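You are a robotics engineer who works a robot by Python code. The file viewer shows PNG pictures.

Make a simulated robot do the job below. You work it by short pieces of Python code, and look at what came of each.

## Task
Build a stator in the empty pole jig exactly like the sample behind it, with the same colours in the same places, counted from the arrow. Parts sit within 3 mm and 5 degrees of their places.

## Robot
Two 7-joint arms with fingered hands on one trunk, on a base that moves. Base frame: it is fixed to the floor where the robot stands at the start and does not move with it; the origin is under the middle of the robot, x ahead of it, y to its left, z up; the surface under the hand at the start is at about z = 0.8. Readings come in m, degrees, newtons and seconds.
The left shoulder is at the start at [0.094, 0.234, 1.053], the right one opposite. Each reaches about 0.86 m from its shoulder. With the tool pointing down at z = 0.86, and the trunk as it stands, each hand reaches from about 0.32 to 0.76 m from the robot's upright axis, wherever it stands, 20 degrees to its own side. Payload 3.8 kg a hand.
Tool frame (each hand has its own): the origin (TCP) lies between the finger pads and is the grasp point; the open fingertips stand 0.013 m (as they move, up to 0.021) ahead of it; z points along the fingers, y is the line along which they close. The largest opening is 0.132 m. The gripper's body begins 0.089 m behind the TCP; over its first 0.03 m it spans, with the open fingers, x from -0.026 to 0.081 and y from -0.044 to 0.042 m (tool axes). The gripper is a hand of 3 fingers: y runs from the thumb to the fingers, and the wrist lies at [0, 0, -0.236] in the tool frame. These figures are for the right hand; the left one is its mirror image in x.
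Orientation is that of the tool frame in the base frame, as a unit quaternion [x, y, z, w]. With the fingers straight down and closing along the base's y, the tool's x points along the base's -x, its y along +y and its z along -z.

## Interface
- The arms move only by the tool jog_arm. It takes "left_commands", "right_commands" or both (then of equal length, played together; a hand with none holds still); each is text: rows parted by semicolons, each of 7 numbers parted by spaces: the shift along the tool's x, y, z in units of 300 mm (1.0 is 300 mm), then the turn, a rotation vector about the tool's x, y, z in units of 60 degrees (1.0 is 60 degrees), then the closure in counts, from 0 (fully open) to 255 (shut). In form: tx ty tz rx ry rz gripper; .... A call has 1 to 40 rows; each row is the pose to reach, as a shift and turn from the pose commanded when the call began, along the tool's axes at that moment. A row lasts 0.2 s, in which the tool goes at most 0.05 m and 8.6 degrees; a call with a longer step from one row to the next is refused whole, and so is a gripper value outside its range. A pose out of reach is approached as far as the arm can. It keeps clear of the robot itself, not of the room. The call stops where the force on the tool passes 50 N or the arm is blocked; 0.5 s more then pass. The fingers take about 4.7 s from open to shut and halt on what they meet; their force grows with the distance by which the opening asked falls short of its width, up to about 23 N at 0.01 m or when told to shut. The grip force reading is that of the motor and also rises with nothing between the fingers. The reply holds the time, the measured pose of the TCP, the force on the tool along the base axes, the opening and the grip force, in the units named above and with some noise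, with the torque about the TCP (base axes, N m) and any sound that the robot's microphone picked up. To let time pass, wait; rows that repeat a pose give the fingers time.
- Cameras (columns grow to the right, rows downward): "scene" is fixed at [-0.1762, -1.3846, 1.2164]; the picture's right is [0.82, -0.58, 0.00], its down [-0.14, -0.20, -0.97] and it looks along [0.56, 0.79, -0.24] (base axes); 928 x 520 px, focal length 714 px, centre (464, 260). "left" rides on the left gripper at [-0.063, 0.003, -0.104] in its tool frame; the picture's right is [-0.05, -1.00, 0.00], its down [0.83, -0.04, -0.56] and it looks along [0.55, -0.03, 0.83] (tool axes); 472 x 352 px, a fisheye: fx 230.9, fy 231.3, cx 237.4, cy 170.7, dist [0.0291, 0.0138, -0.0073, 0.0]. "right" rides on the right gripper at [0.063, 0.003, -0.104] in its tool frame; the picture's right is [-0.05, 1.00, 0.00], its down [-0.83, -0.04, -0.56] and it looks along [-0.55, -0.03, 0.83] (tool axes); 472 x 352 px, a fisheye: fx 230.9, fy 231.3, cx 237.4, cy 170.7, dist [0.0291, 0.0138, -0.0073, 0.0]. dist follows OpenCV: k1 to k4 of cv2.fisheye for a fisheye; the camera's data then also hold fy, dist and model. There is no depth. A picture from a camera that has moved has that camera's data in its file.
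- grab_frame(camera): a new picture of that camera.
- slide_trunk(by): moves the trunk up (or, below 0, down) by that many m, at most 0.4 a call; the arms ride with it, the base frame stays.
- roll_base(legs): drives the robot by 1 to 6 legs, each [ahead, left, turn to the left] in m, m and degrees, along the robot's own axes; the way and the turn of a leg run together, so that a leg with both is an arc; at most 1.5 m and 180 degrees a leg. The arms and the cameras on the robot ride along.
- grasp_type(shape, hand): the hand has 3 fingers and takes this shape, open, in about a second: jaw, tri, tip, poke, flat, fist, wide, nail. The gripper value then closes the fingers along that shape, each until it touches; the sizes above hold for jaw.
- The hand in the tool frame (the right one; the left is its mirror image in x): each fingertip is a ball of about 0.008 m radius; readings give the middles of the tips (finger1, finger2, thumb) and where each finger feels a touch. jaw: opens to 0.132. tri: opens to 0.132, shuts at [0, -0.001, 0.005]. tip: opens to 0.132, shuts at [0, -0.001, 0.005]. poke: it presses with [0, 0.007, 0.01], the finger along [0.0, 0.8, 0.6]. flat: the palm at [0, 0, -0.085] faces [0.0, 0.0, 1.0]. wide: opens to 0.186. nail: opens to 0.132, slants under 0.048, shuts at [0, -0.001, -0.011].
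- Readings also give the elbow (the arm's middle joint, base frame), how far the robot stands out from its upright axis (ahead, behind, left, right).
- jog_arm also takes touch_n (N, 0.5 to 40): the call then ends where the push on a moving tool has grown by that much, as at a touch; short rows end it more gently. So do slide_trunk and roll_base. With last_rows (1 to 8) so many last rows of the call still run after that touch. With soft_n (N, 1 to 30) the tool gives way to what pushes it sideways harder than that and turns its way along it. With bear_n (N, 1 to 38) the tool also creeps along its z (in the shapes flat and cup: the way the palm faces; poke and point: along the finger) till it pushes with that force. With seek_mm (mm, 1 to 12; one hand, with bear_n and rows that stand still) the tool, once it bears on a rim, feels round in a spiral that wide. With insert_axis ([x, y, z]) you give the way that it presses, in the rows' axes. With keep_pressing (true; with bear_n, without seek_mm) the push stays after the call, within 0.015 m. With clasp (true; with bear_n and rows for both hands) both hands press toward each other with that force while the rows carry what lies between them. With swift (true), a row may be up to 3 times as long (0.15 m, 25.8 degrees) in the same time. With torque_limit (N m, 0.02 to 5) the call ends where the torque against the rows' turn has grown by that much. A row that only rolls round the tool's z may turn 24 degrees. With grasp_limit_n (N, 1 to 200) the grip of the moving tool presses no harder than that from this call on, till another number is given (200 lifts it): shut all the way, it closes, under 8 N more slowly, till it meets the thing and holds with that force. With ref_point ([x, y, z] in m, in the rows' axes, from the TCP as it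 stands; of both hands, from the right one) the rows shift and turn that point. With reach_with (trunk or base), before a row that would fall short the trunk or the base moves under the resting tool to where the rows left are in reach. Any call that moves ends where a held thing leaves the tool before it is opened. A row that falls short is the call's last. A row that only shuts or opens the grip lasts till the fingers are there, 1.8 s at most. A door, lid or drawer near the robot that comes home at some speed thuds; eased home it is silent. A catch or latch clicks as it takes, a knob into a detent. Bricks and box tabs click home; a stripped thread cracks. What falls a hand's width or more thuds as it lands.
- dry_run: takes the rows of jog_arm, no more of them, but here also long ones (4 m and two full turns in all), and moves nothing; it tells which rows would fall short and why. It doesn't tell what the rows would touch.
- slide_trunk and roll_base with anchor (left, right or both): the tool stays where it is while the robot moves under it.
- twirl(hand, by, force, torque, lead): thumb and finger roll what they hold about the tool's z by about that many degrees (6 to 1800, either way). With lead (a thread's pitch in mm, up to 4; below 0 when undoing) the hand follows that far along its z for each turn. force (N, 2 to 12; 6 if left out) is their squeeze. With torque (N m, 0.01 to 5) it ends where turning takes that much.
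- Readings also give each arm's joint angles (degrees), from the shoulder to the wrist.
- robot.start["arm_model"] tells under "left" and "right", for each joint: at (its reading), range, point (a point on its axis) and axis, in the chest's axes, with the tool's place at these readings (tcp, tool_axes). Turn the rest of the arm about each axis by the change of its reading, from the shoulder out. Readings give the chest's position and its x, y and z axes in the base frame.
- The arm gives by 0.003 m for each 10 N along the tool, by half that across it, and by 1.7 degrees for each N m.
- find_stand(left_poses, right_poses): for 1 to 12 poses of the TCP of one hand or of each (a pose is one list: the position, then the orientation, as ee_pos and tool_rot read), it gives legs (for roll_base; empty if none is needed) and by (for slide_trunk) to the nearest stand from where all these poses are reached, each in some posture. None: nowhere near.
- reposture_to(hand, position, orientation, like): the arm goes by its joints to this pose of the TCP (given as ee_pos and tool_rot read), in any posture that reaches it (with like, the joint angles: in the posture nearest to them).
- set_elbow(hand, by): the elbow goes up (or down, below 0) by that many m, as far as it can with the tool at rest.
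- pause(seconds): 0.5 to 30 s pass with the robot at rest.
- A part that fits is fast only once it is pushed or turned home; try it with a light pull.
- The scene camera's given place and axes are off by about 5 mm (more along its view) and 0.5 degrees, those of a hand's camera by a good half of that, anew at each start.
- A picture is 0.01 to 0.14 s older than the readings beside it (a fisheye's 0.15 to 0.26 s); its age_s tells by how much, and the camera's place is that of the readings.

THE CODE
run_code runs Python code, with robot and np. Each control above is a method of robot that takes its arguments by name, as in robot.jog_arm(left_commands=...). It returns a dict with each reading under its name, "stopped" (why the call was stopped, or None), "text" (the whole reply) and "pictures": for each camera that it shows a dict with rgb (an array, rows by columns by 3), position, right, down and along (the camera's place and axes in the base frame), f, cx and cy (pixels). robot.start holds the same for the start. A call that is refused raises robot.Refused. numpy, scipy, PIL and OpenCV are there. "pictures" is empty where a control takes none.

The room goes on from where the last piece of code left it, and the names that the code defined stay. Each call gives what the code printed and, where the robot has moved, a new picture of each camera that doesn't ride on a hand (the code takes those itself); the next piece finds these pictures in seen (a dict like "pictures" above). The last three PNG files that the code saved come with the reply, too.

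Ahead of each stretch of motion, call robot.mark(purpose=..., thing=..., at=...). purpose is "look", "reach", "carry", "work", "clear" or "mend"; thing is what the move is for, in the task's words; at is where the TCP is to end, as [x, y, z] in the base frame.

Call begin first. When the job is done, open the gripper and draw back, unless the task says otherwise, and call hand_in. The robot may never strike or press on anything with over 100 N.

Request:
begin()

```text
The code runs in /workdir/runs/start0.
clock: 0.0
left_ee_pos: [0.4119, 0.1555, 1.0083]
left_tool_rot: [0.0, 1.0, 0.0, 0.0]
left_contact_force: [-0.6, 0.0, 0.1]
left_torque: [-0.02, 0.03, -0.01]
left_opening: 0.1319
left_gripper_force: 0.1
left_shape: jaw
left_fingertips: [[-0.0121, 0.0735, 0.0041], [0.0124, 0.0742, 0.0046], [-0.0001, -0.0752, 0.004]]
left_joint angles: [114.4, 65.1, -43.4, 116.1, -67.6, 114.8, -6.0]
left_elbow: [0.3547, 0.4153, 1.1049]
right_ee_pos: [0.2816, -0.1157, 1.1041]
right_tool_rot: [0.0, 1.0, 0.001, 0.0]
right_contact_force: [0.1, 0.2, -0.4]
right_torque: [0.01, -0.01, -0.01]
right_opening: 0.1318
right_gripper_force: 0.1
right_shape: jaw
right_fingertips: [[0.012, 0.0741, 0.0045], [-0.0123, 0.0736, 0.0056], [0.0001, -0.0751, 0.0038]]
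right_joint angles: [134.7, 58.6, -38.8, 121.0, 137.3, -115.2, 21.1]
right_elbow: [0.3562, -0.3655, 1.1917]
trunk travel left (down, up): [-0.349, 0.133]
robot x, y, heading: [-0.0004, 0.0021, 0.0]
stands out: [0.498, 0.28, 0.489, 0.44]
chest position: [0.0469, -0.0002, 1.0473]
chest axes: [[0.8733, 0.0, -0.4872], [0.0, 1.0, 0.0], [0.4872, 0.0, 0.8733]]
at 0 s; pictures: scene
```

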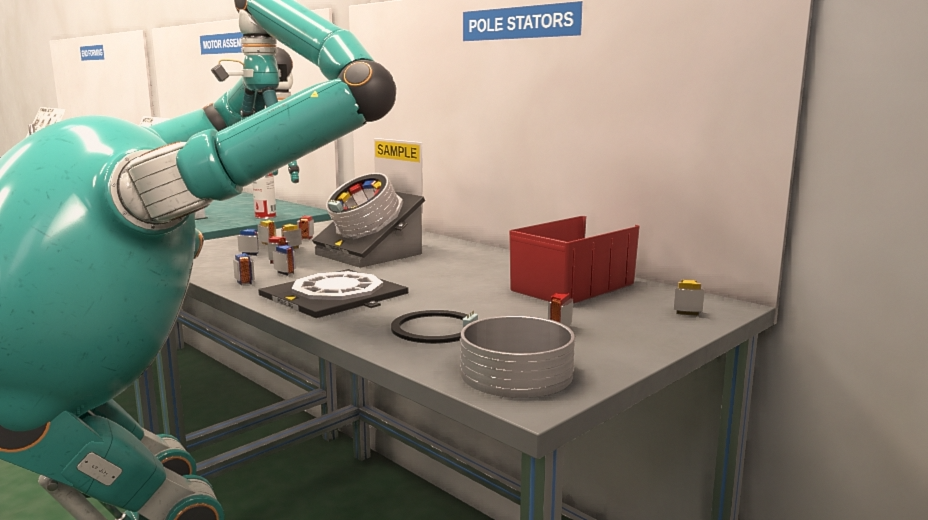

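```python
from PIL import Image
import cv2, json
print(robot.start.keys())
def save(p,name,scale=1,box=None):
    im=Image.fromarray(p['rgb'] if isinstance(p,dict) else p)
    if box: im=im.crop(box)
    if scale!=1: im=im.resize((int(im.width*scale),int(im.height*scale)),Image.LANCZOS)
    im.save(name)
S=robot.grab_frame(camera='scene')['pictures']['scene']
L=robot.grab_frame(camera='left')['pictures']['left']
R=robot.grab_frame(camera='right')['pictures']['right']
for p in (S,L,R): print({k:v for k,v in p.items() if k!='rgb'})
save(S,'s.png',4,(210,130,450,340))
save(L,'l.png',2.5);save(R,'r.png',2.5)
print(robot.start['arm_model'])
```

```text
dict_keys(['stopped', 'text', 'clock', 'left_ee_pos', 'left_tool_rot', 'left_contact_force', 'left_torque', 'left_opening', 'left_gripper_force', 'left_shape', 'left_fingertips', 'left_joint angles', 'left_elbow', 'right_ee_pos', 'right_tool_rot', 'right_contact_force', 'right_torque', 'right_opening', 'right_gripper_force', 'right_shape', 'right_fingertips', 'right_joint angles', 'right_elbow', 'trunk travel left (down, up)', 'robot x, y, heading', 'stands out', 'chest position', 'chest axes', 'pictures', 'arm_model'])
{'position': array([-0.1762, -1.3846,  1.2164]), 'right': array([ 0.8169, -0.5768,  0.    ]), 'down': array([-0.1413, -0.2001, -0.9695]), 'along': array([ 0.5593,  0.792 , -0.2449]), 'f': 714.3, 'cx': 464.0, 'cy': 260.0, 'age_s': 0.1}
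{'position': array([0.4735, 0.1578, 1.1123]), 'right': array([ 5.310e-02, -9.986e-01,  8.000e-04]), 'down': array([-0.8307, -0.0436,  0.555 ]), 'along': array([-0.5541, -0.0302, -0.8318]), 'f': 230.9, 'cx': 237.4, 'cy': 170.7, 'fy': 231.3, 'dist': array([ 0.0291,  0.0138, -0.0073,  0.    ]), 'model': 'fisheye', 'age_s': 0.26}
{'position': array([ 0.2179, -0.1106,  1.2096]), 'right': array([0.0528, 0.9986, 0.0026]), 'down': array([ 0.8309, -0.0454,  0.5546]), 'along': array([ 0.554 , -0.0271, -0.8321]), 'f': 230.9, 'cx': 237.4, 'cy': 170.7, 'fy': 231.3, 'dist': array([ 0.0291,  0.0138, -0.0073,  0.    ]), 'model': 'fisheye', 'age_s': 0.208}
{'left': {'at': [114.42, 65.14, -43.42, 116.1, -67.62, 114.8, -6.03], 'range': [[-66.0, 170.0], [-23.0, 147.0], [-147.0, 147.0], [2.0, 144.0], [-164.0, 164.0], [-115.0, 115.0], [-172.0, 172.0]], 'point': [[0.02, 0.1739, 0.0], [0.0386, 0.2344, 0.0275], [0.0976, 0.2951, 0.0744], [0.2401, 0.4161, 0.2042], [0.2469, 0.3377, 0.2655], [0.2225, 0.1551, 0.3492], [0.2493, 0.1551, 0.3011]], 'axis': [[0.0, -0.9553, -0.2955], [-0.4135, -0.2691, 0.8699], [-0.6099, -0.6276, -0.484], [0.7753, -0.3457, -0.5286], [0.1206, 0.9026, -0.4134], [0.8685, 0.1058, 0.4843], [-0.487, 0.0003, 0.8734]], 'slides': [False, False, False, False, False, False, False], 'tcp': [0.3376, 0.155, 0.1427], 'tool_axes': [[-0.8734, -0.0006, -0.487], [-0.0004, 1.0, -0.0006], [0.487, -0.0003, -0.8734]]}, 'right': {'at': [134.66, 58.61, -38.76, 121.01, 137.31, -115.17, 21.13], 'range': [[-66.0, 170.0], [-23.0, 147.0], [-147.0, 147.0], [2.0, 144.0], [-164.0, 164.0], [-115.0, 115.0], [-172.0, 172.0]], 'point': [[0.02, -0.1739, 0.0], [0.0345, -0.2326, 0.0332], [0.0861, -0.2787, 0.1008], [0.199, -0.3655, 0.2784], [0.1618, -0.2866, 0.3266], [0.0622, -0.1158, 0.3698], [0.089, -0.1157, 0.3218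]], 'axis': [[0.0, -0.9553, 0.2955], [0.7029, -0.2102, -0.6796], [0.5334, -0.4762, 0.699], [-0.807, -0.5342, 0.2519], [-0.4921, 0.844, 0.2135], [0.8146, 0.3599, 0.4549], [0.4871, 0.0011, -0.8733]], 'slides': [False, False, False, False, False, False, False], 'tcp': [0.1773, -0.1155, 0.1634], 'tool_axes': [[-0.8733, 0.0007, -0.4871], [0.0, 1.0, 0.0013], [0.4871, 0.0011, -0.8733]]}}
at 0 s; pictures: s.png, l.png, r.png
```

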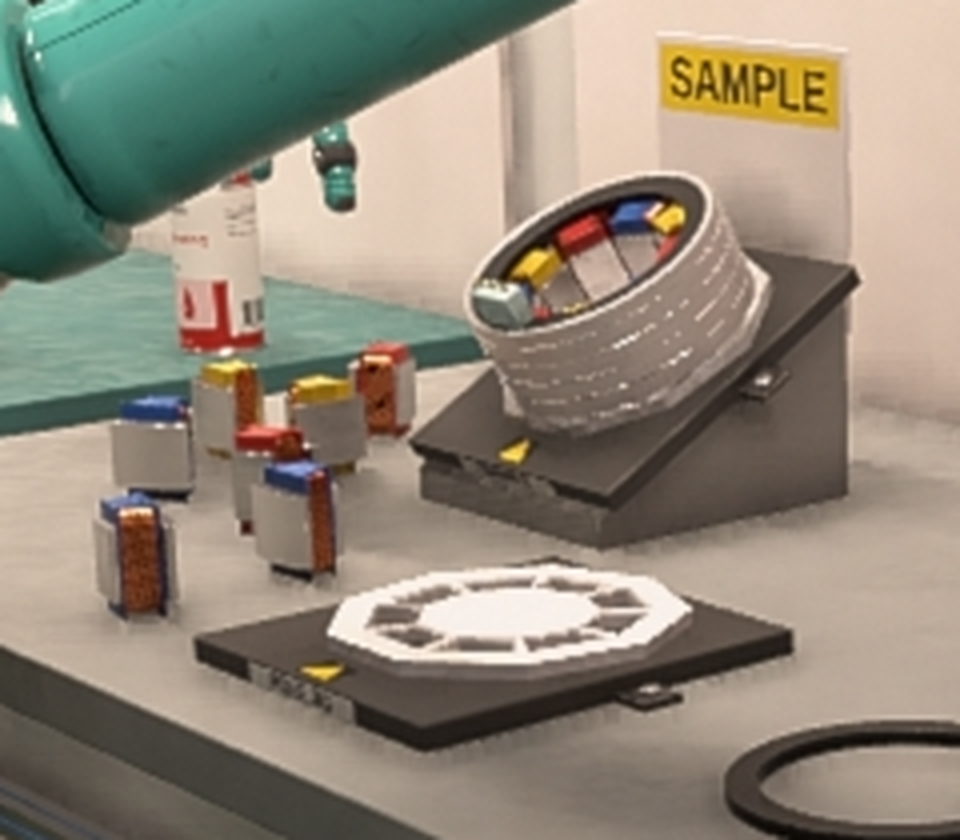

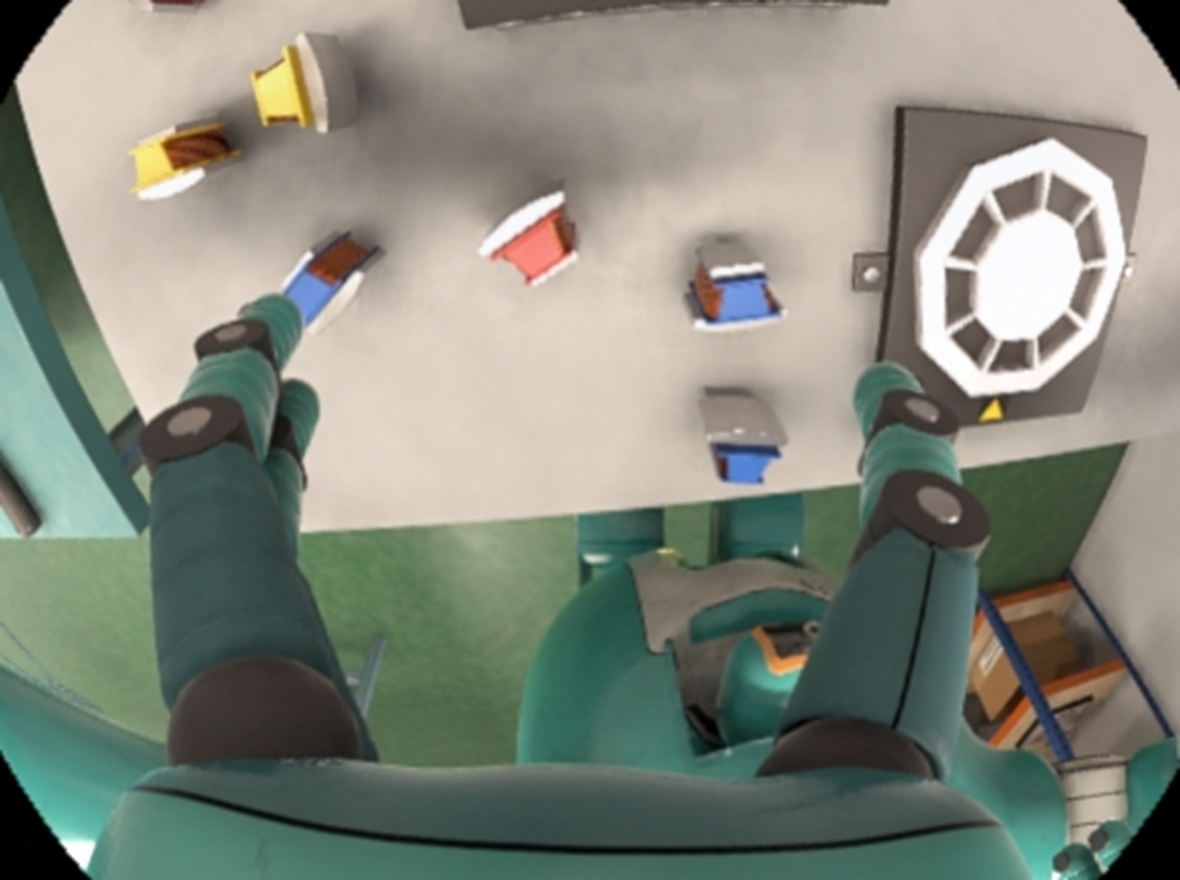

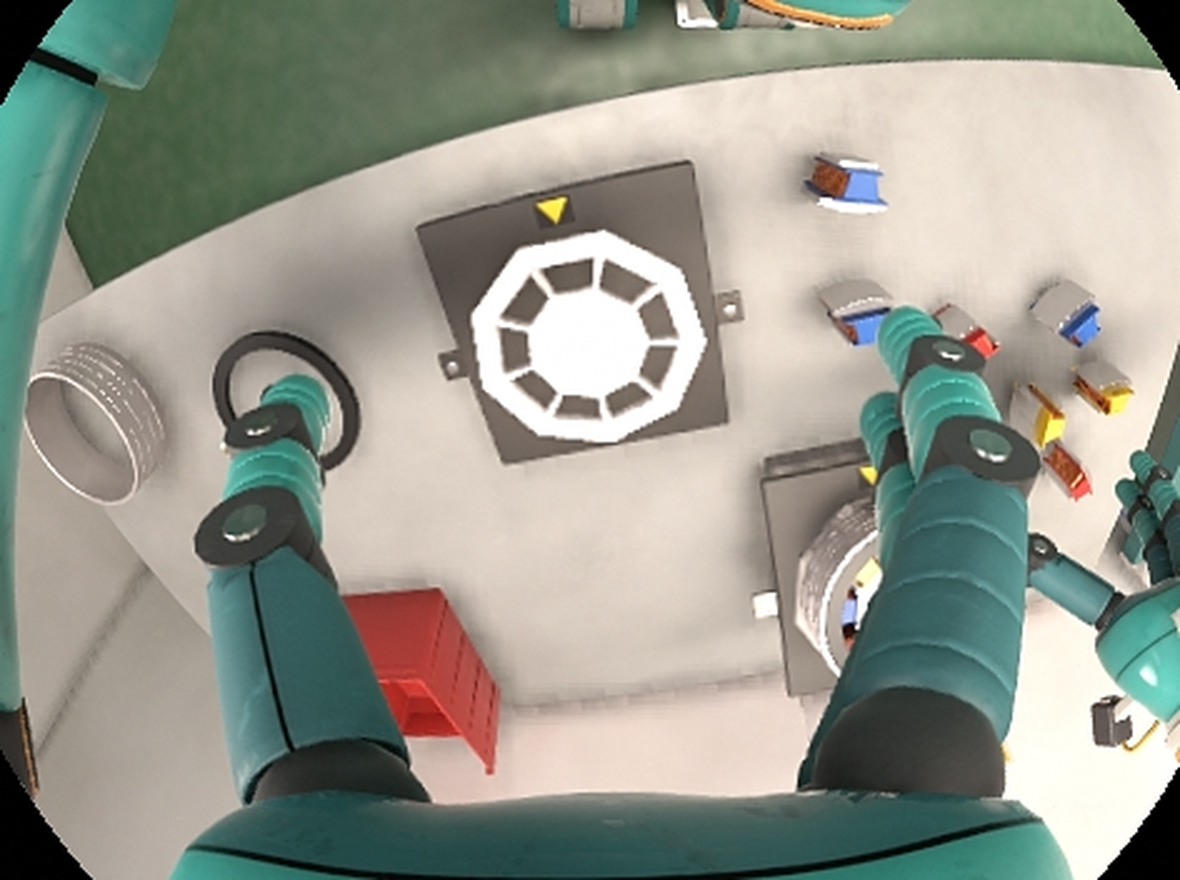

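```python
def avg(cam,n=8):
    ps=[robot.grab_frame(camera=cam)['pictures'][cam] for i in range(n)]
    p=dict(ps[-1]); p['rgb']=np.mean([q['rgb'].astype(float) for q in ps],0).round().astype(np.uint8)
    for k in ('position','right','down','along'): p[k]=np.mean([q[k] for q in ps],0)
    return p
S0=avg('scene',12);L0=avg('left',6);R0=avg('right',6)
save(S0,'s.png',9,(305,160,430,275))
save(S0,'s2.png',4,(380,260,720,420))
save(S0,'s3.png',8,(225,205,325,295))
```

```text
at 0 s; pictures: s.png, s2.png, s3.png
```

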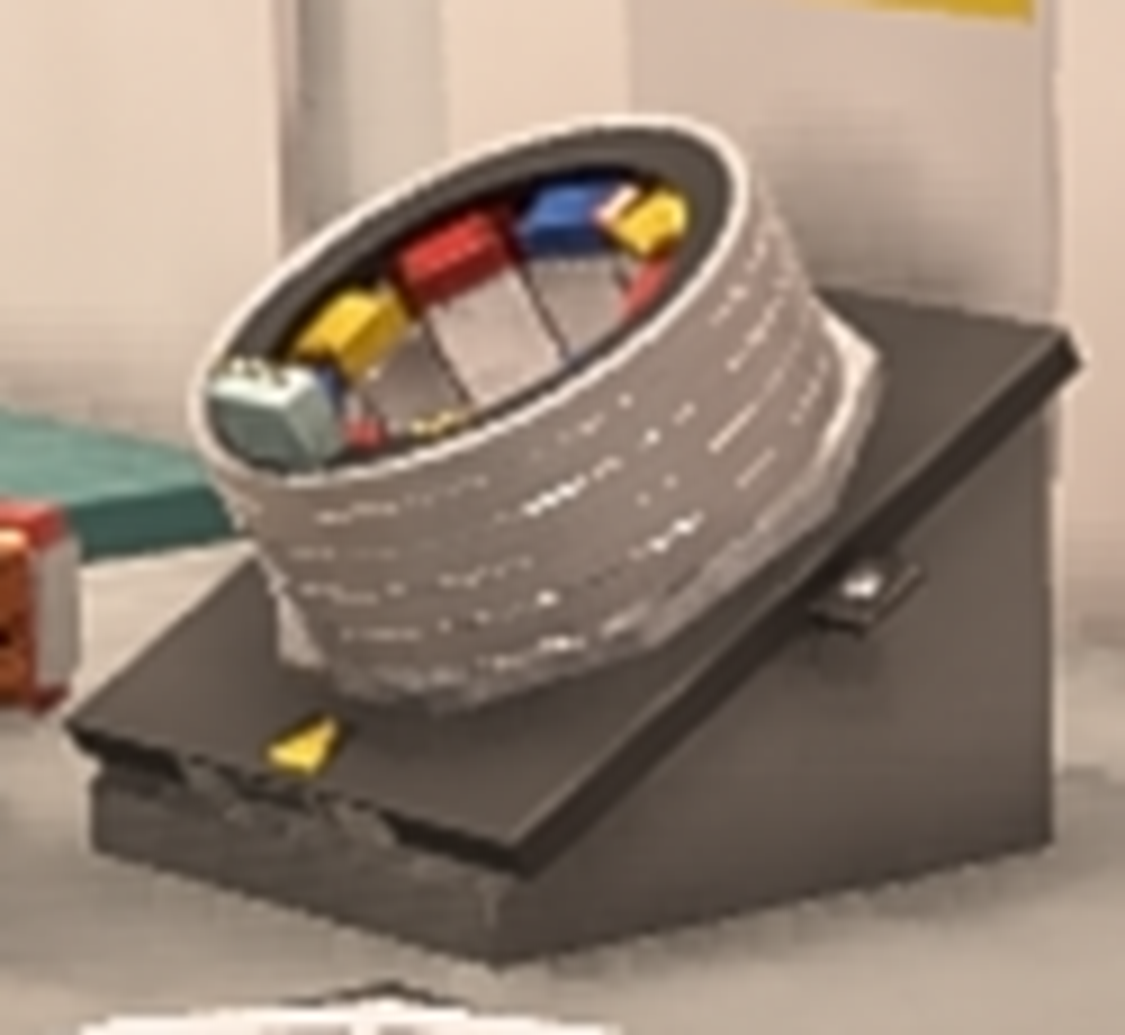

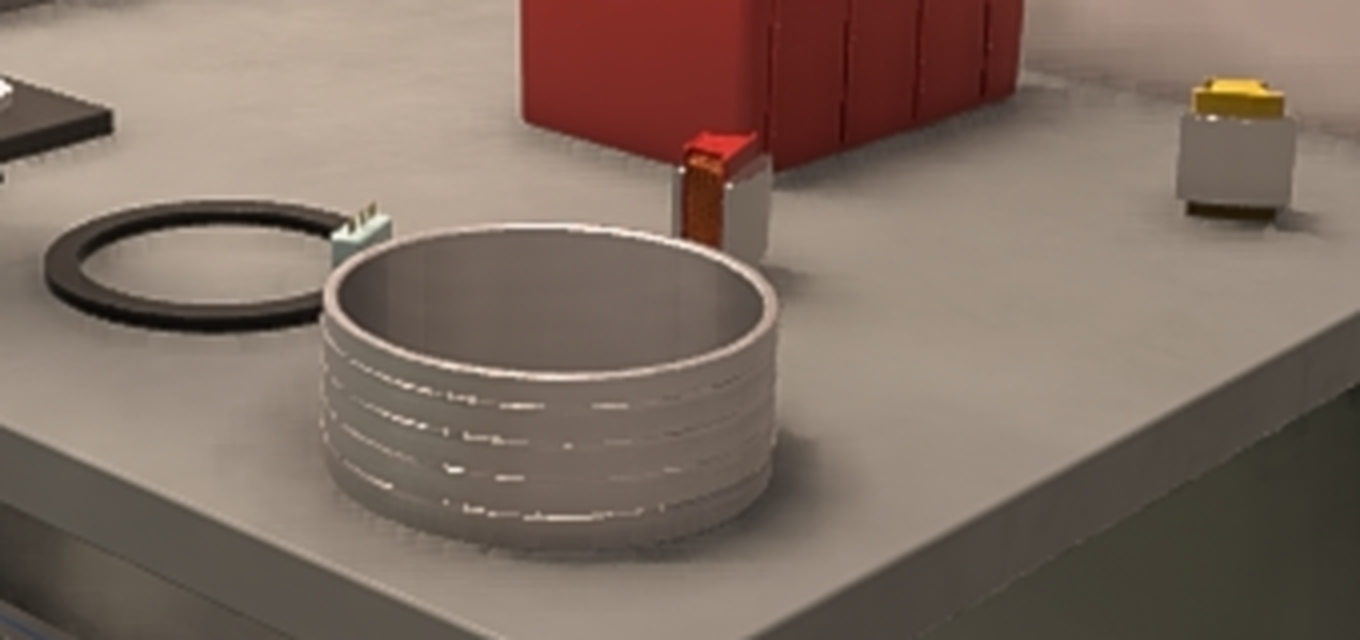

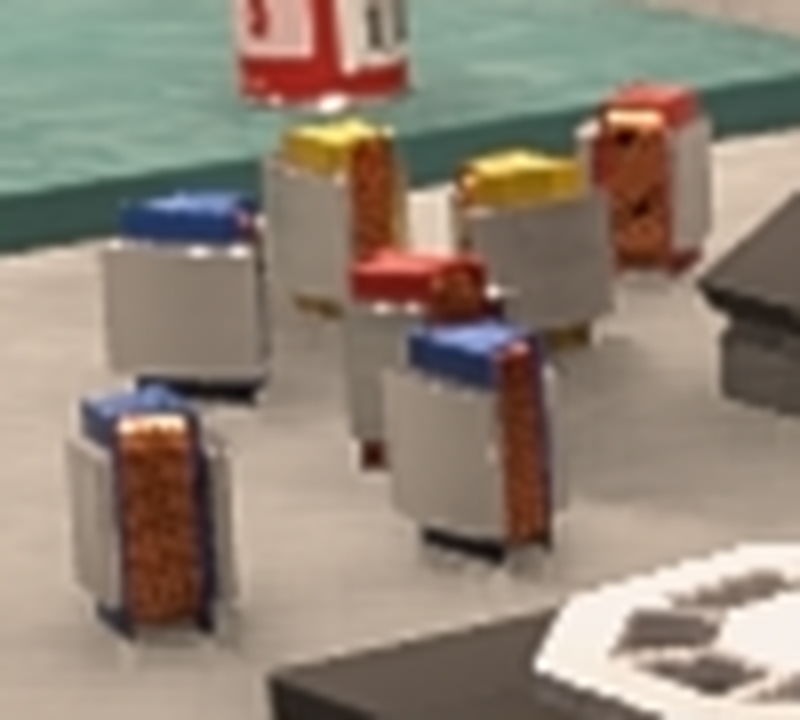

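```python
from scipy.spatial.transform import Rotation as Rot
from scipy.optimize import least_squares
def proj(p,P):
    P=np.asarray(P,float); d=P-p['position']
    x=d@p['right'];y=d@p['down'];z=d@p['along']
    if 'dist' in p:
        r=np.hypot(x,y)+1e-12; th=np.arctan2(r,z);k=p['dist']
        td=th*(1+k[0]*th**2+k[1]*th**4+k[2]*th**6+k[3]*th**8)
        td=np.where(th>1.45,10,td)
        return np.stack([p['cx']+p['f']*td*x/r,p['cy']+p['fy']*td*y/r],-1)
    return np.stack([p['cx']+p['f']*x/z,p['cy']+p['f']*y/z],-1)
def ray(p,u,v):
    if 'dist' in p:
        a=(u-p['cx'])/p['f'];b=(v-p['cy'])/p['fy'];td=np.hypot(a,b)+1e-12;th=td;k=p['dist']
        for i in range(30): th=td/(1+k[0]*th**2+k[1]*th**4+k[2]*th**6)
        d=np.sin(th)*(a/td*p['right']+b/td*p['down'])+np.cos(th)*p['along']
    else: d=(u-p['cx'])/p['f']*p['right']+(v-p['cy'])/p['f']*p['down']+p['along']
    return d/np.linalg.norm(d)
def onz(p,u,v,z):
    d=ray(p,u,v);return p['position']+d*(z-p['position'][2])/d[2]
def tri(obs):
    A=np.zeros((3,3));b=np.zeros(3)
    for p,u,v in obs:
        d=ray(p,u,v);M=np.eye(3)-np.outer(d,d);A+=M;b+=M@p['position']
    X=np.linalg.solve(A,b)
    return X,[np.round(proj(p,X)-[u,v],1) for p,u,v in obs]
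def ortho(p,cx,cy,z,half,res,grid=0.02,hy=None):
    # top view: up=+x, left=+y
    hy=hy or half
    n=int(round(2*half/res));m=int(round(2*hy/res))
    X=cx+half-(np.arange(n)+0.0)*res;Y=cy+hy-(np.arange(m)+0.0)*res
    XX,YY=np.meshgrid(X,Y,indexing='ij')
    uv=proj(p,np.stack([XX,YY,np.full_like(XX,z)],-1)).astype(np.float32)
    im=cv2.remap(p['rgb'],uv[...,0],uv[...,1],cv2.INTER_CUBIC)
    if grid:
        ov=im.copy()
        for gx in np.arange(np.ceil((cx-half)/grid),np.floor((cx+half)/grid)+1)*grid:
            r=int(round((cx+half-gx)/res));cv2.line(ov,(0,r),(m,r),(0,255,255),1);cv2.putText(im,'%.3f'%gx,(2,r-2),0,0.4,(255,0,255),1);cv2.putText(ov,'%.3f'%gx,(2,r-2),0,0.4,(255,0,255),1)
        for gy in np.arange(np.ceil((cy-hy)/grid),np.floor((cy+hy)/grid)+1)*grid:
            c=int(round((cy+hy-gy)/res));cv2.line(ov,(c,0),(c,n),(0,255,255),1);cv2.putText(im,'%.3f'%gy,(c+2,12),0,0.4,(255,0,255),1);cv2.putText(ov,'%.3f'%gy,(c+2,12),0,0.4,(255,0,255),1)
        im=cv2.addWeighted(im,0.7,ov,0.3,0)
    return im
# jig plate corners
c=lambda u,v:((u+.5)/2.5-.5,(v+.5)/2.5-.5)
s=lambda u,v:(210+(u+.5)/4-.5,130+(v+.5)/4-.5)
print(tri([(L0,*c(903,108)),(R0,*c(728,422)),(S0,*s(555,558))]))
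print(tri([(L0,*c(1146,137)),(R0,*c(503,463)),(S0,*s(793,630))]))
print(tri([(L0,*c(1083,411)),(R0,*c(417,231)),(S0,*s(425,727))]))
print(tri([(R0,*c(692,163)),(S0,*s(195,638))]))
save(ortho(R0,0.42,-0.1,0.8,0.3,0.0009,0.05,0.6),'r.png')
save(ortho(L0,0.42,0.1,0.8,0.25,0.0007,0.05,0.4),'l.png')
save(ortho(S0,0.42,-0.2,0.8,0.35,0.001,0.05,0.65),'s.png')
```

```text
(array([ 0.48478204, -0.0084308 ,  0.81240199]), [array([ 2.6, -0.2]), array([1.4, 0.7]), array([-0.7,  1.4])])
(array([ 0.51827724, -0.20317   ,  0.81158394]), [array([2.1, 0.3]), array([1., 1.]), array([-1.2,  2. ])])
(array([ 0.30849721, -0.23832654,  0.81279789]), [array([1.1, 0.5]), array([1.1, 0.1]), array([-0.1,  0.9])])
(array([ 0.27239389, -0.04724426,  0.81594519]), [array([ 0.1, -0.2]), array([ 0.2, -0.1])])
at 0 s; pictures: r.png, l.png, s.png
```

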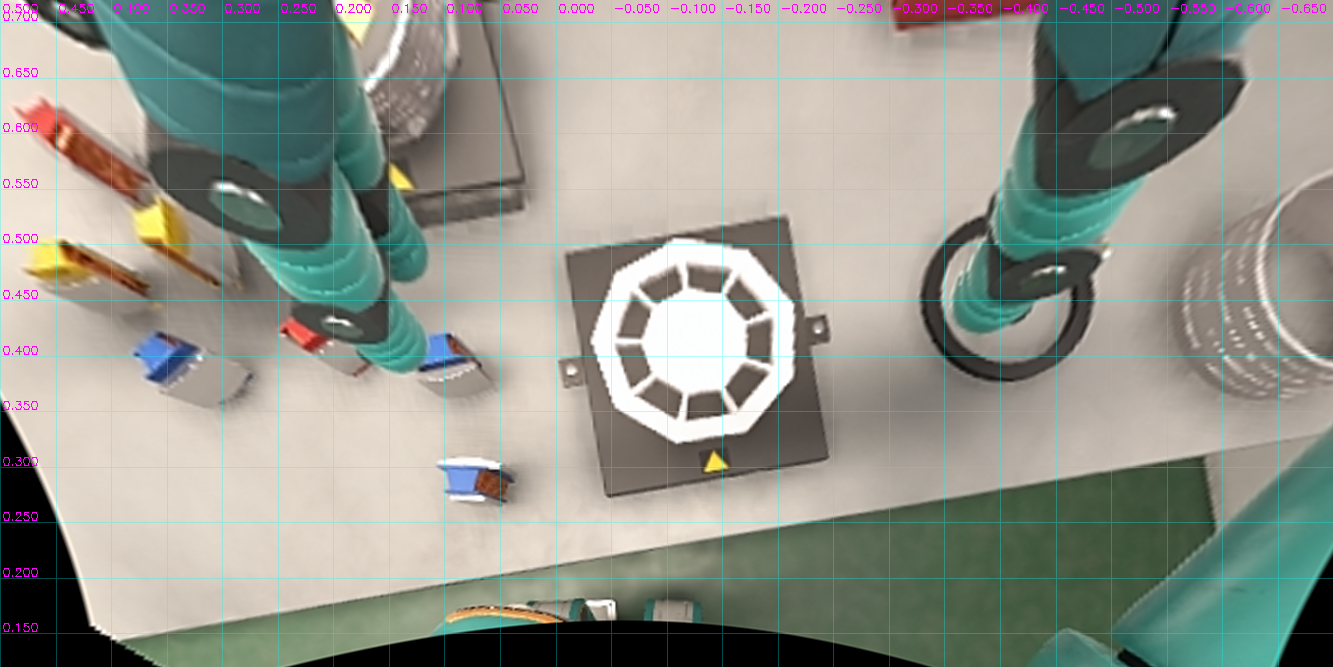

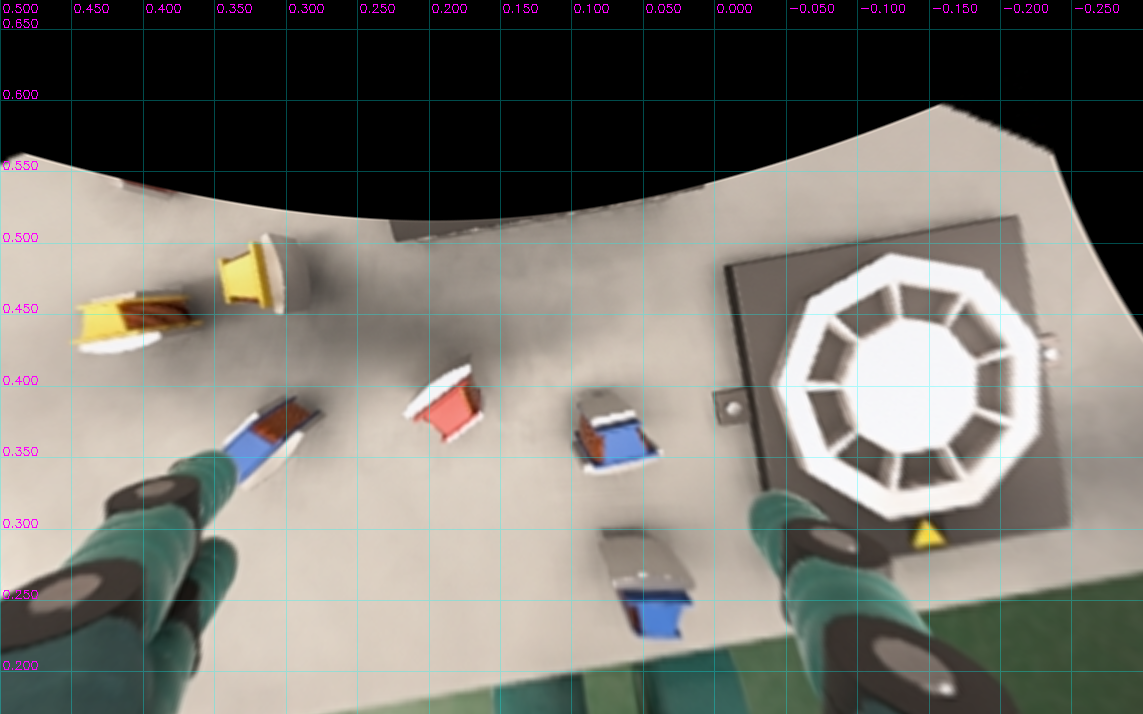

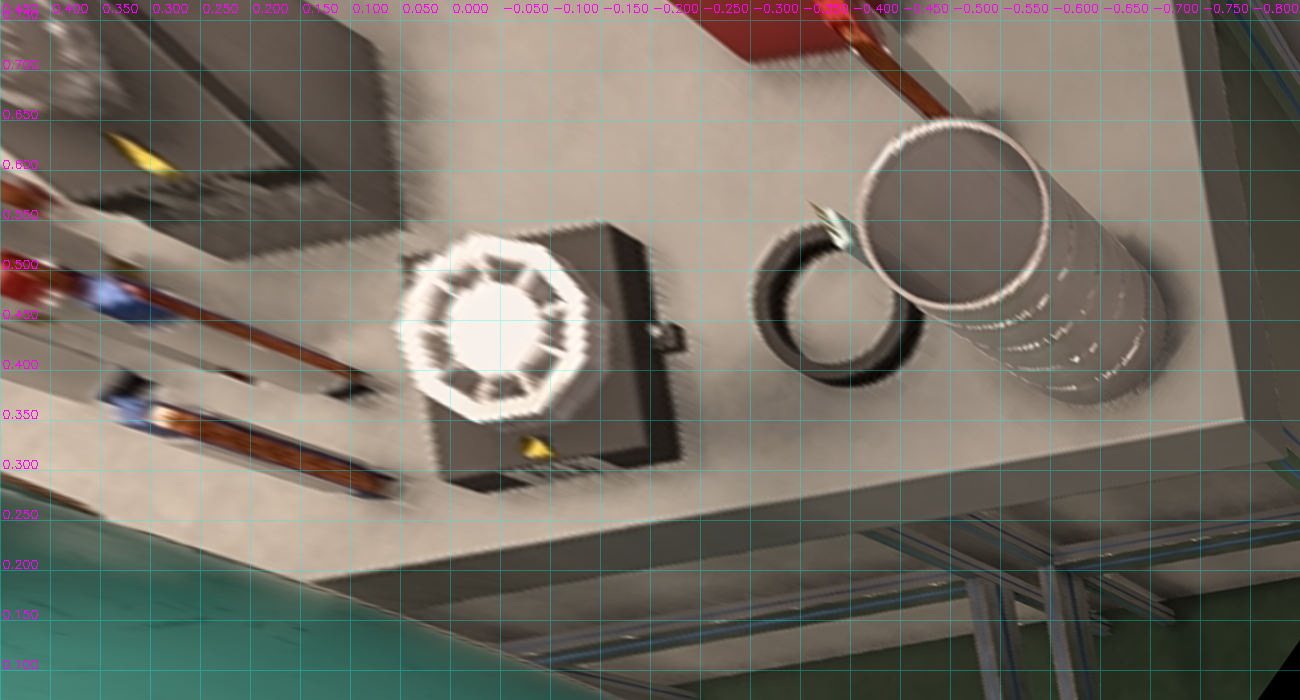

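```python
s9=lambda u,v:(305+(u+.5)/9-.5,160+(v+.5)/9-.5)
s4=lambda u,v:(380+(u+.5)/4-.5,260+(v+.5)/4-.5)
print('nearL',tri([(S0,*s9(65,722)),(L0,*c(466,27))]))
print('nearR',tri([(S0,*s9(520,852)),(R0,*c(762,478))]))
print('farR',tri([(S0,*s9(1065,328)),(R0,*c(789,695))]))
def res(q):
    o=q[:3];Rm=Rot.from_euler('ZY',[q[3],-q[4]],degrees=True).as_matrix()
    P=lambda a,b:o+Rm@np.array([a,b,0])
    r=[proj(S0,P(-0.115,0.0985))-s9(65,722),proj(S0,P(-0.115,-0.0985))-s9(520,852),proj(S0,P(0.0985,-0.0985))-s9(1065,328),
       proj(R0,P(-0.115,-0.0985))-c(762,478),proj(R0,P(0.0985,-0.0985))-c(789,695),proj(L0,P(-0.115,0.0985))-c(466,27)]
    return np.ravel(r)
f=least_squares(res,[0.62,0.15,0.89,10,30]);print(f.x,f.fun.round(1))
so=f.x[:3];sR=Rot.from_euler('ZY',[f.x[3],-f.x[4]],degrees=True).as_matrix()
def onplane(p,u,v,o,Rm,h):
    d=ray(p,u,v);n=Rm[:,2];t=((o+h*n-p['position'])@n)/(d@n);return Rm.T@(p['position']+t*d-o)
im=np.array(Image.fromarray(S0['rgb']).crop((305,160,430,275)).resize((1125,1035),Image.LANCZOS))
for k in range(9):
    a=np.radians(180+40*k)
    uv=proj(S0,so+sR@np.array([0.046*np.cos(a),0.046*np.sin(a),0.068]));u=(uv-[305,160]+.5)*9
    cv2.circle(im,tuple(u.astype(int)),4,(0,255,0),-1);cv2.putText(im,str(k),tuple(u.astype(int)+5),0,1,(0,255,0),2)
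for a in np.radians(np.arange(0,360,5)):
    uv=proj(S0,so+sR@np.array([0.078*np.cos(a),0.078*np.sin(a),0.076]));u=(uv-[305,160]+.5)*9
    cv2.circle(im,tuple(u.astype(int)),2,(255,0,255),-1)
save(im,'s.png')
print('yellow far',onz(S0,*s4(1235,218),0.8),'red',onz(S0,*s4(715,275),0.8))
save(R0,'r.png',8,(160,55,305,195))
```

```text
nearL (array([0.49926831, 0.21489224, 0.83864503]), [array([-0.3, -0. ]), array([ 0.3, -0.6])])
nearR (array([0.53147789, 0.01736055, 0.83502186]), [array([-1.3,  1. ]), array([-0.3,  1.7])])
farR (array([0.71325008, 0.04827413, 0.94426313]), [array([-0.9,  1.5]), array([-0.1,  1.8])])
[ 0.61327393  0.13312901  0.8942595   9.21814779 30.21580733] [-0.1  0.9 -2.1  0.2 -1.2  1.7  1.   1.9  0.3  1.6  1.1 -0.6]
yellow far [ 0.87695185 -0.6055182   0.8       ] red [ 0.62984072 -0.52562198  0.8       ]
at 0 s; pictures: s.png, r.png
```

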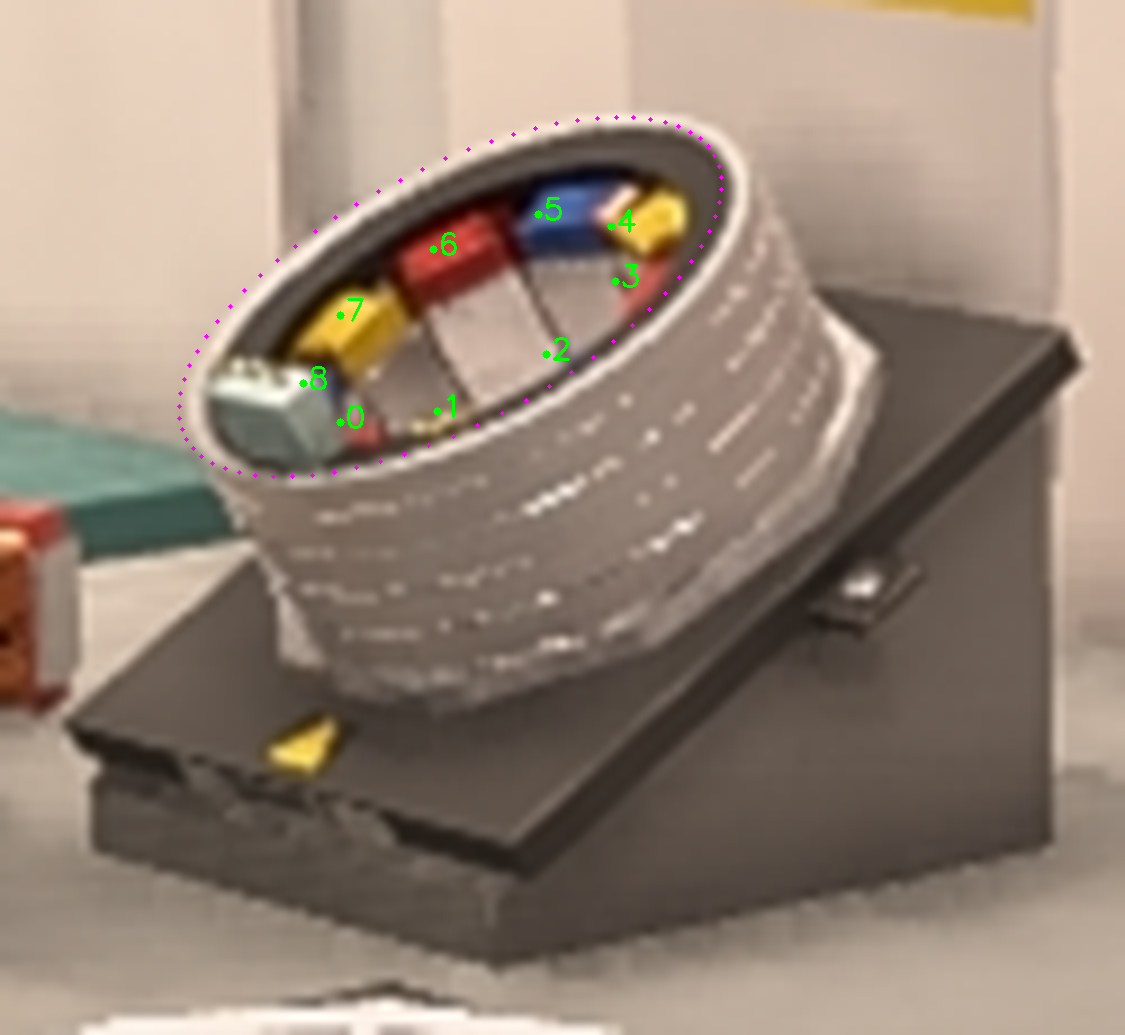

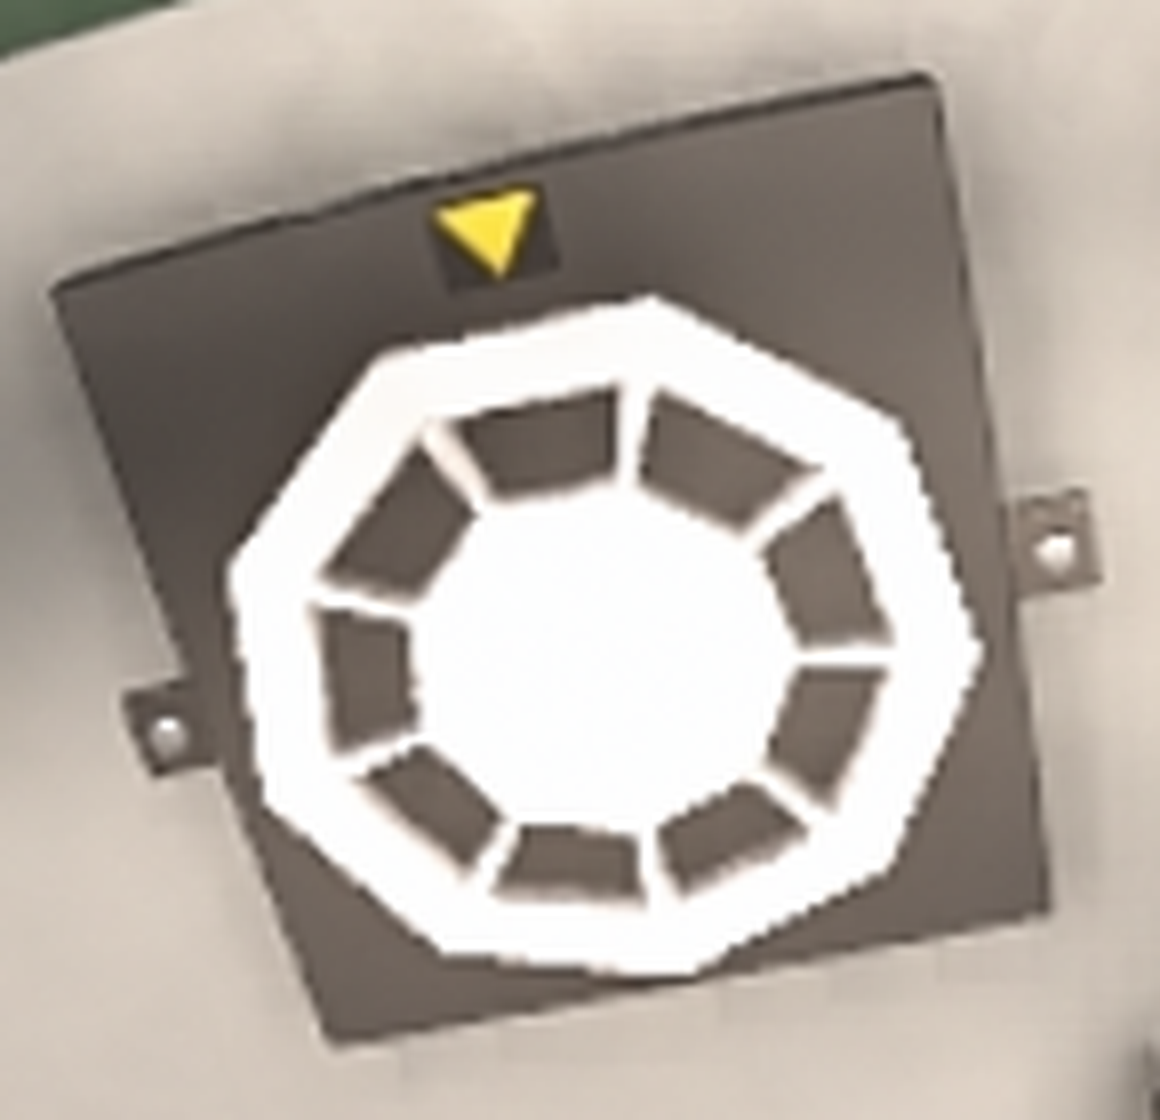

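```python
r=robot.grab_frame(camera='left');print(r.keys());print(r['text'][:1500])
def Rdown(ang):
    a=np.radians(ang);y=np.array([np.cos(a),np.sin(a),0]);z=np.array([0,0,-1.]);return np.stack([np.cross(y,z),y,z],1)
def pose(p,ang): return list(map(float,p))+list(map(float,Rot.from_matrix(Rdown(ang)).as_quat()))
for name,ps in dict(red=[pose([0.64,-0.52,0.845],-80),pose([0.64,-0.52,0.95],-80)],yel=[pose([0.885,-0.6,0.845],215),pose([0.885,-0.6,0.92],215)],sleeve=[pose([0.445,-0.635,0.85],90)]).items():
    r=robot.find_stand(right_poses=ps);print(name,r['text'])
```

```text
dict_keys(['stopped', 'text', 'taken', 'pictures'])
taken
red legs: [[0.075, -0.075, 0.0], [0.0, 0.0, 15.0]]
by: 0.0
yel legs: [[0.225, -0.375, 0.0], [0.0, 0.0, 30.0]]
by: 0.1
sleeve legs: [[0.0, -0.075, 0.0]]
by: 0.0
at 0 s; pictures: scene
```

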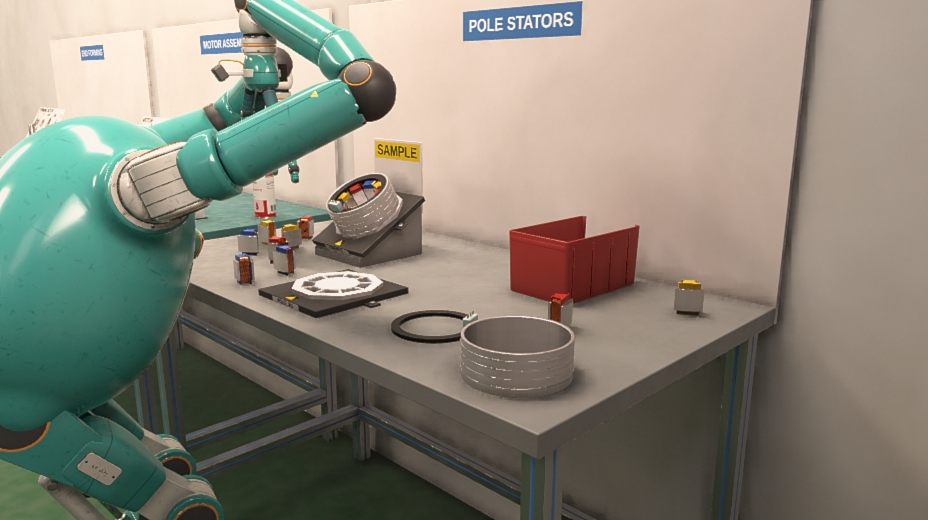

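```python
AM=robot.start['arm_model'];ST=dict(robot.start)
def fk(hand,q,st=None,chest=None,pts=False):
    m=AM[hand];Rm=np.eye(3);t=np.zeros(3);P=[]
    for i in range(7):
        a=np.array(m['axis'][i]);p=np.array(m['point'][i]);P.append(Rm@p+t)
        Ri=Rot.from_rotvec(a/np.linalg.norm(a)*np.radians(q[i]-m['at'][i])).as_matrix()
        t=Rm@(p-Ri@p)+t;Rm=Rm@Ri
    st=st or ST
    C=np.array(st['chest axes']).T;o=np.array(st['chest position'])
    if chest: o,C=chest
    if pts: return [o+C@p for p in P]
    return o+C@(Rm@np.array(m['tcp'])+t),C@Rm@np.array(m['tool_axes']).T
for h in ('left','right'): print(fk(h,ST[h+'_joint angles']),np.round(fk(h,ST[h+'_joint angles'],pts=True),3))
def ik(hand,p,Rm,q0,chest=None):
    rg=np.array(AM[hand]['range']);q0=np.clip(q0,rg[:,0]+.5,rg[:,1]-.5)
    def r(q):
        a,B=fk(hand,q,chest=chest);return np.r_[(a-p)*1000,np.degrees(Rot.from_matrix(B.T@Rm).as_rotvec())*3,(q-q0)*0.003]
    f=least_squares(r,q0,bounds=(rg[:,0],rg[:,1]));return f.x,np.linalg.norm(f.fun[:6])
for uv in [(197,255),(190,290),(175,325),(160,355),(140,380),(195,460),(218,505)]:
    d=ray(S0,*uv);print(uv,(S0['position']+d*(-0.08-S0['position'][1])/d[1]).round(3))
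def rowtxt(rows): return '; '.join(' '.join('%.5f'%v for v in r[:6])+' %d'%round(r[6]) for r in rows)
def torows(p0,R0_,poses):
    return [np.r_[R0_.T@(p-p0)/0.3,np.degrees(Rot.from_matrix(R0_.T@Rm).as_rotvec())/60,g] for p,Rm,g in poses]
def cur(h): return np.array(ST[h+'_ee_pos']),Rot.from_quat(ST[h+'_tool_rot']).as_matrix()
def dry(h,wps):
    p0,R_=cur(h)
    r=robot.dry_run(**{h+'_commands':rowtxt(torows(p0,R_,[(np.array(p),Rdown(a) if np.isscalar(a) else a,0) for p,a in wps]))});return r['text']
print(dry('left',[((0.283,0.065,0.92),0),((0.283,0.065,0.845),0),((0.283,0.065,0.92),0),((0.45,-0.097,0.92),30),((0.45,-0.097,0.86),30)]))
for nm,p,a in [('B1',(0.283,0.065),0),('B2',(0.38,0.08),188),('R1',(0.4,0.185),35),('B3',(0.375,0.305),220),('Y1',(0.475,0.3),-80),('Y2',(0.45,0.38),185),('R2',(0.55,0.385),0)]+[('p%d'%k,(0.405+0.052*np.cos(np.radians(189.5+40*k)),-0.122+0.052*np.sin(np.radians(189.5+40*k))),(189.5+40*k+110)%360-110) for k in range(9)]:
    q=np.array(ST['left_joint angles'])
    for t in np.linspace(0.2,1,5):
        q,e=ik('left',np.array(ST['left_ee_pos'])*(1-t)+t*np.r_[p,0.86],Rdown(90+(a-90)*t),q)
    print(nm,a,q.round(0),round(e,1))
```

```text
(array([0.41111131, 0.15458408, 1.0073593 ]), array([[-1.00000641e+00, -3.94366590e-04, -8.41130391e-04],
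       [-3.52277737e-04,  9.99999988e-01, -5.94979919e-04],
       [ 8.41160200e-04, -6.23894798e-04, -1.00000616e+00]])) [[0.064 0.174 1.038]
 [0.094 0.234 1.053]
 [0.168 0.295 1.065]
 [0.356 0.416 1.109]
 [0.392 0.337 1.159]
 [0.411 0.155 1.244]
 [0.411 0.155 1.189]]
(array([ 0.28141356, -0.11574074,  1.10365839]), array([[-9.99968122e-01,  1.92421134e-04,  4.53135503e-04],
       [ 2.59314769e-04,  1.00000078e+00,  2.58089793e-04],
       [-4.53838447e-04,  2.93481346e-04, -9.99968483e-01]])) [[ 0.064 -0.174  1.038]
 [ 0.093 -0.233  1.059]
 [ 0.171 -0.279  1.093]
 [ 0.356 -0.366  1.194]
 [ 0.347 -0.287  1.254]
 [ 0.281 -0.116  1.34 ]
 [ 0.281 -0.116  1.285]]
(197, 255) [ 0.153 -0.08   0.909]
(190, 290) [ 0.135 -0.08   0.846]
(175, 325) [ 0.104 -0.08   0.785]
(160, 355) [ 0.073 -0.08   0.734]
(140, 380) [ 0.035 -0.08   0.695]
(195, 460) [ 0.114 -0.08   0.51 ]
(218, 505) [ 0.149 -0.08   0.399]
every row is in reach
left fingertips at the last pose, as now bent (base frame): [[0.52, -0.071, 0.855], [0.508, -0.05, 0.855], [0.385, -0.135, 0.856]]
B1 0 [101.  42. -51. 142. -83. 108. -59.] 0.0
B2 188 [109.  56. -63. 127. -84.  97. 105.] 0.0
R1 35 [ 90.  70. -43. 130. -85. 104. -65.] 0.0
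B3 220 [ 91. 103. -55. 134. -77.  84.  97.] 0.0
Y1 -80 [ 166.   77. -147.  132.  -97.   56. -172.] 72.4
Y2 185 [ 86. 101. -53. 113. -79.  87.  42.] 0.0
R2 0 [  86.   81.  -43.   89.  -91.  100. -151.] 0.0
p0 189.5 [123.  19. -71.  99. -86.  94. 116.] 0.0
p1 229.5 [126.  15. -73.  89. -85.  92. 151.] 0.0
p2 -90.5 [ 124.   13.  -70.   83.  -90.   94. -172.] 8.6
p3 -50.5 [ 119.   12.  -64.   76.  -95.  100. -142.] 0.0
p4 -10.5 [ 118.   17.  -64.   79.  -95.  101. -104.] 0.0
p5 29.5 [115.  23. -63.  88. -94. 101. -62.] 0.0
p6 69.5 [114.  27. -63.  98. -92. 101. -16.] 0.0
p7 109.5 [115.  28. -65. 104. -90. 100.  31.] 0.0
p8 149.5 [119.  24. -68. 105. -88.  97.  76.] 0.0
at 0 s; pictures: scene
```

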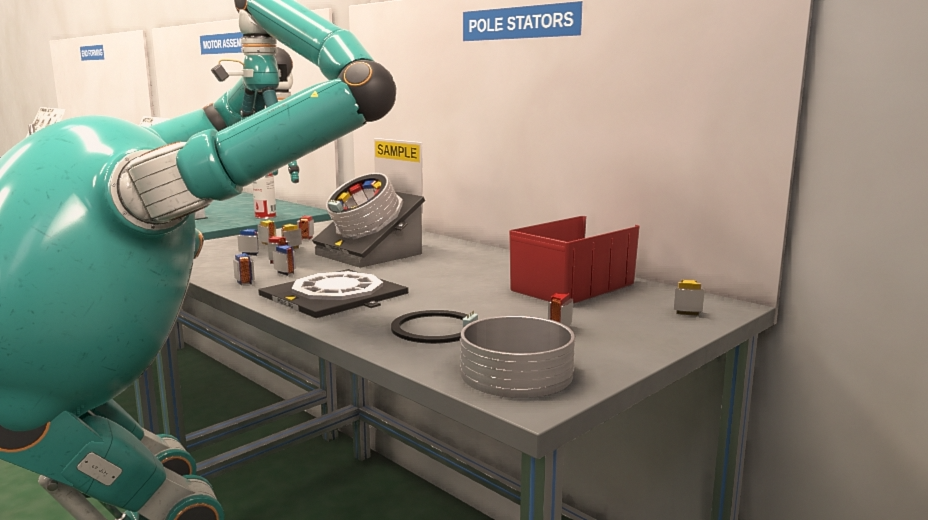

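```python
for h in ('left','right'):
    ps=[robot.grab_frame(camera=h)['pictures'][h] for i in range(6)]
    print(np.array([np.r_[p['position'],p['along']] for p in ps]))
    print(np.abs(ps[0]['rgb'].astype(int)-ps[1]['rgb']).mean())
JC=np.array([0.405,-0.122]);JA=189.5
def pk(k,r=0.052): a=np.radians(JA+40*k);return JC+r*np.array([np.cos(a),np.sin(a)])
print(dry('right',[((0.283,0.065,0.92),0),((0.283,0.065,0.845),0),((0.283,0.065,0.9),0),((*pk(2),0.9),-90.5),((*pk(2),0.86),-90.5)]))
q=np.array(ST['right_joint angles'])
for p,a in [((0.283,0.0,1.0),45),((0.283,0.065,0.92),0),((0.283,0.065,0.845),0),((0.34,-0.05,0.9),-45),((*pk(2),0.9),-90.5),((*pk(2),0.86),-90.5)]:
    q,e=ik('right',np.array(p),Rdown(a),q);print(q.round(0),round(e,1),np.round(fk('right',q,pts=True)[3],3))
save(L0,'l.png',7,(180,65,330,205))
save(L0,'l2.png',8,(40,0,170,145))
save(R0,'r.png',7,(310,50,460,205))
```

```text
[[ 0.4735  0.1578  1.1123 -0.5541 -0.0302 -0.8318]
 [ 0.4735  0.1578  1.1123 -0.5541 -0.0302 -0.8318]
 [ 0.4735  0.1578  1.1123 -0.5541 -0.0302 -0.8318]
 [ 0.4735  0.1578  1.1123 -0.5541 -0.0302 -0.8318]
 [ 0.4735  0.1578  1.1123 -0.5541 -0.0302 -0.8318]
 [ 0.4735  0.1578  1.1123 -0.5541 -0.0302 -0.8318]]
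3.5136287397277863
[[ 0.2179 -0.1106  1.2096  0.554  -0.0271 -0.8321]
 [ 0.2179 -0.1106  1.2096  0.554  -0.0271 -0.8321]
 [ 0.2179 -0.1106  1.2096  0.554  -0.0271 -0.8321]
 [ 0.2179 -0.1106  1.2096  0.554  -0.0271 -0.8321]
 [ 0.2179 -0.1106  1.2096  0.554  -0.0271 -0.8321]
 [ 0.2179 -0.1106  1.2096  0.554  -0.0271 -0.8321]]
17.944933310862865
right hand would fall short: row 4, 5 (row 4: joint 6, 7 at its end (1 is at the shoulder); short by 0.011 m and 11.0 degrees; another posture of the arm reaches the last pose; with reach_with the robot looks for a place from which the rows are in reach)
right fingertips at the last pose, as now bent (base frame): [[0.415, -0.248, 0.855], [0.391, -0.248, 0.855], [0.405, -0.099, 0.856]]
[137.  43. -60. 123. 121. -96.  71.] 0.0 [ 0.387 -0.276  1.189]
[138.  32. -74. 119. 110. -84. 117.] 0.0 [ 0.395 -0.212  1.175]
[132.  29. -82. 122. 100. -79. 121.] 0.0 [ 0.407 -0.202  1.133]
[135.  56. -82. 130. 109. -81. 147.] 0.0 [ 0.374 -0.345  1.175]
[132.  79. -87. 128. 108. -83. 166.] 0.0 [ 0.305 -0.455  1.164]
[128.  78. -90. 130. 102. -79. 168.] 0.0 [ 0.313 -0.454  1.149]
at 0 s; pictures: scene, l.png, l2.png, r.png
```

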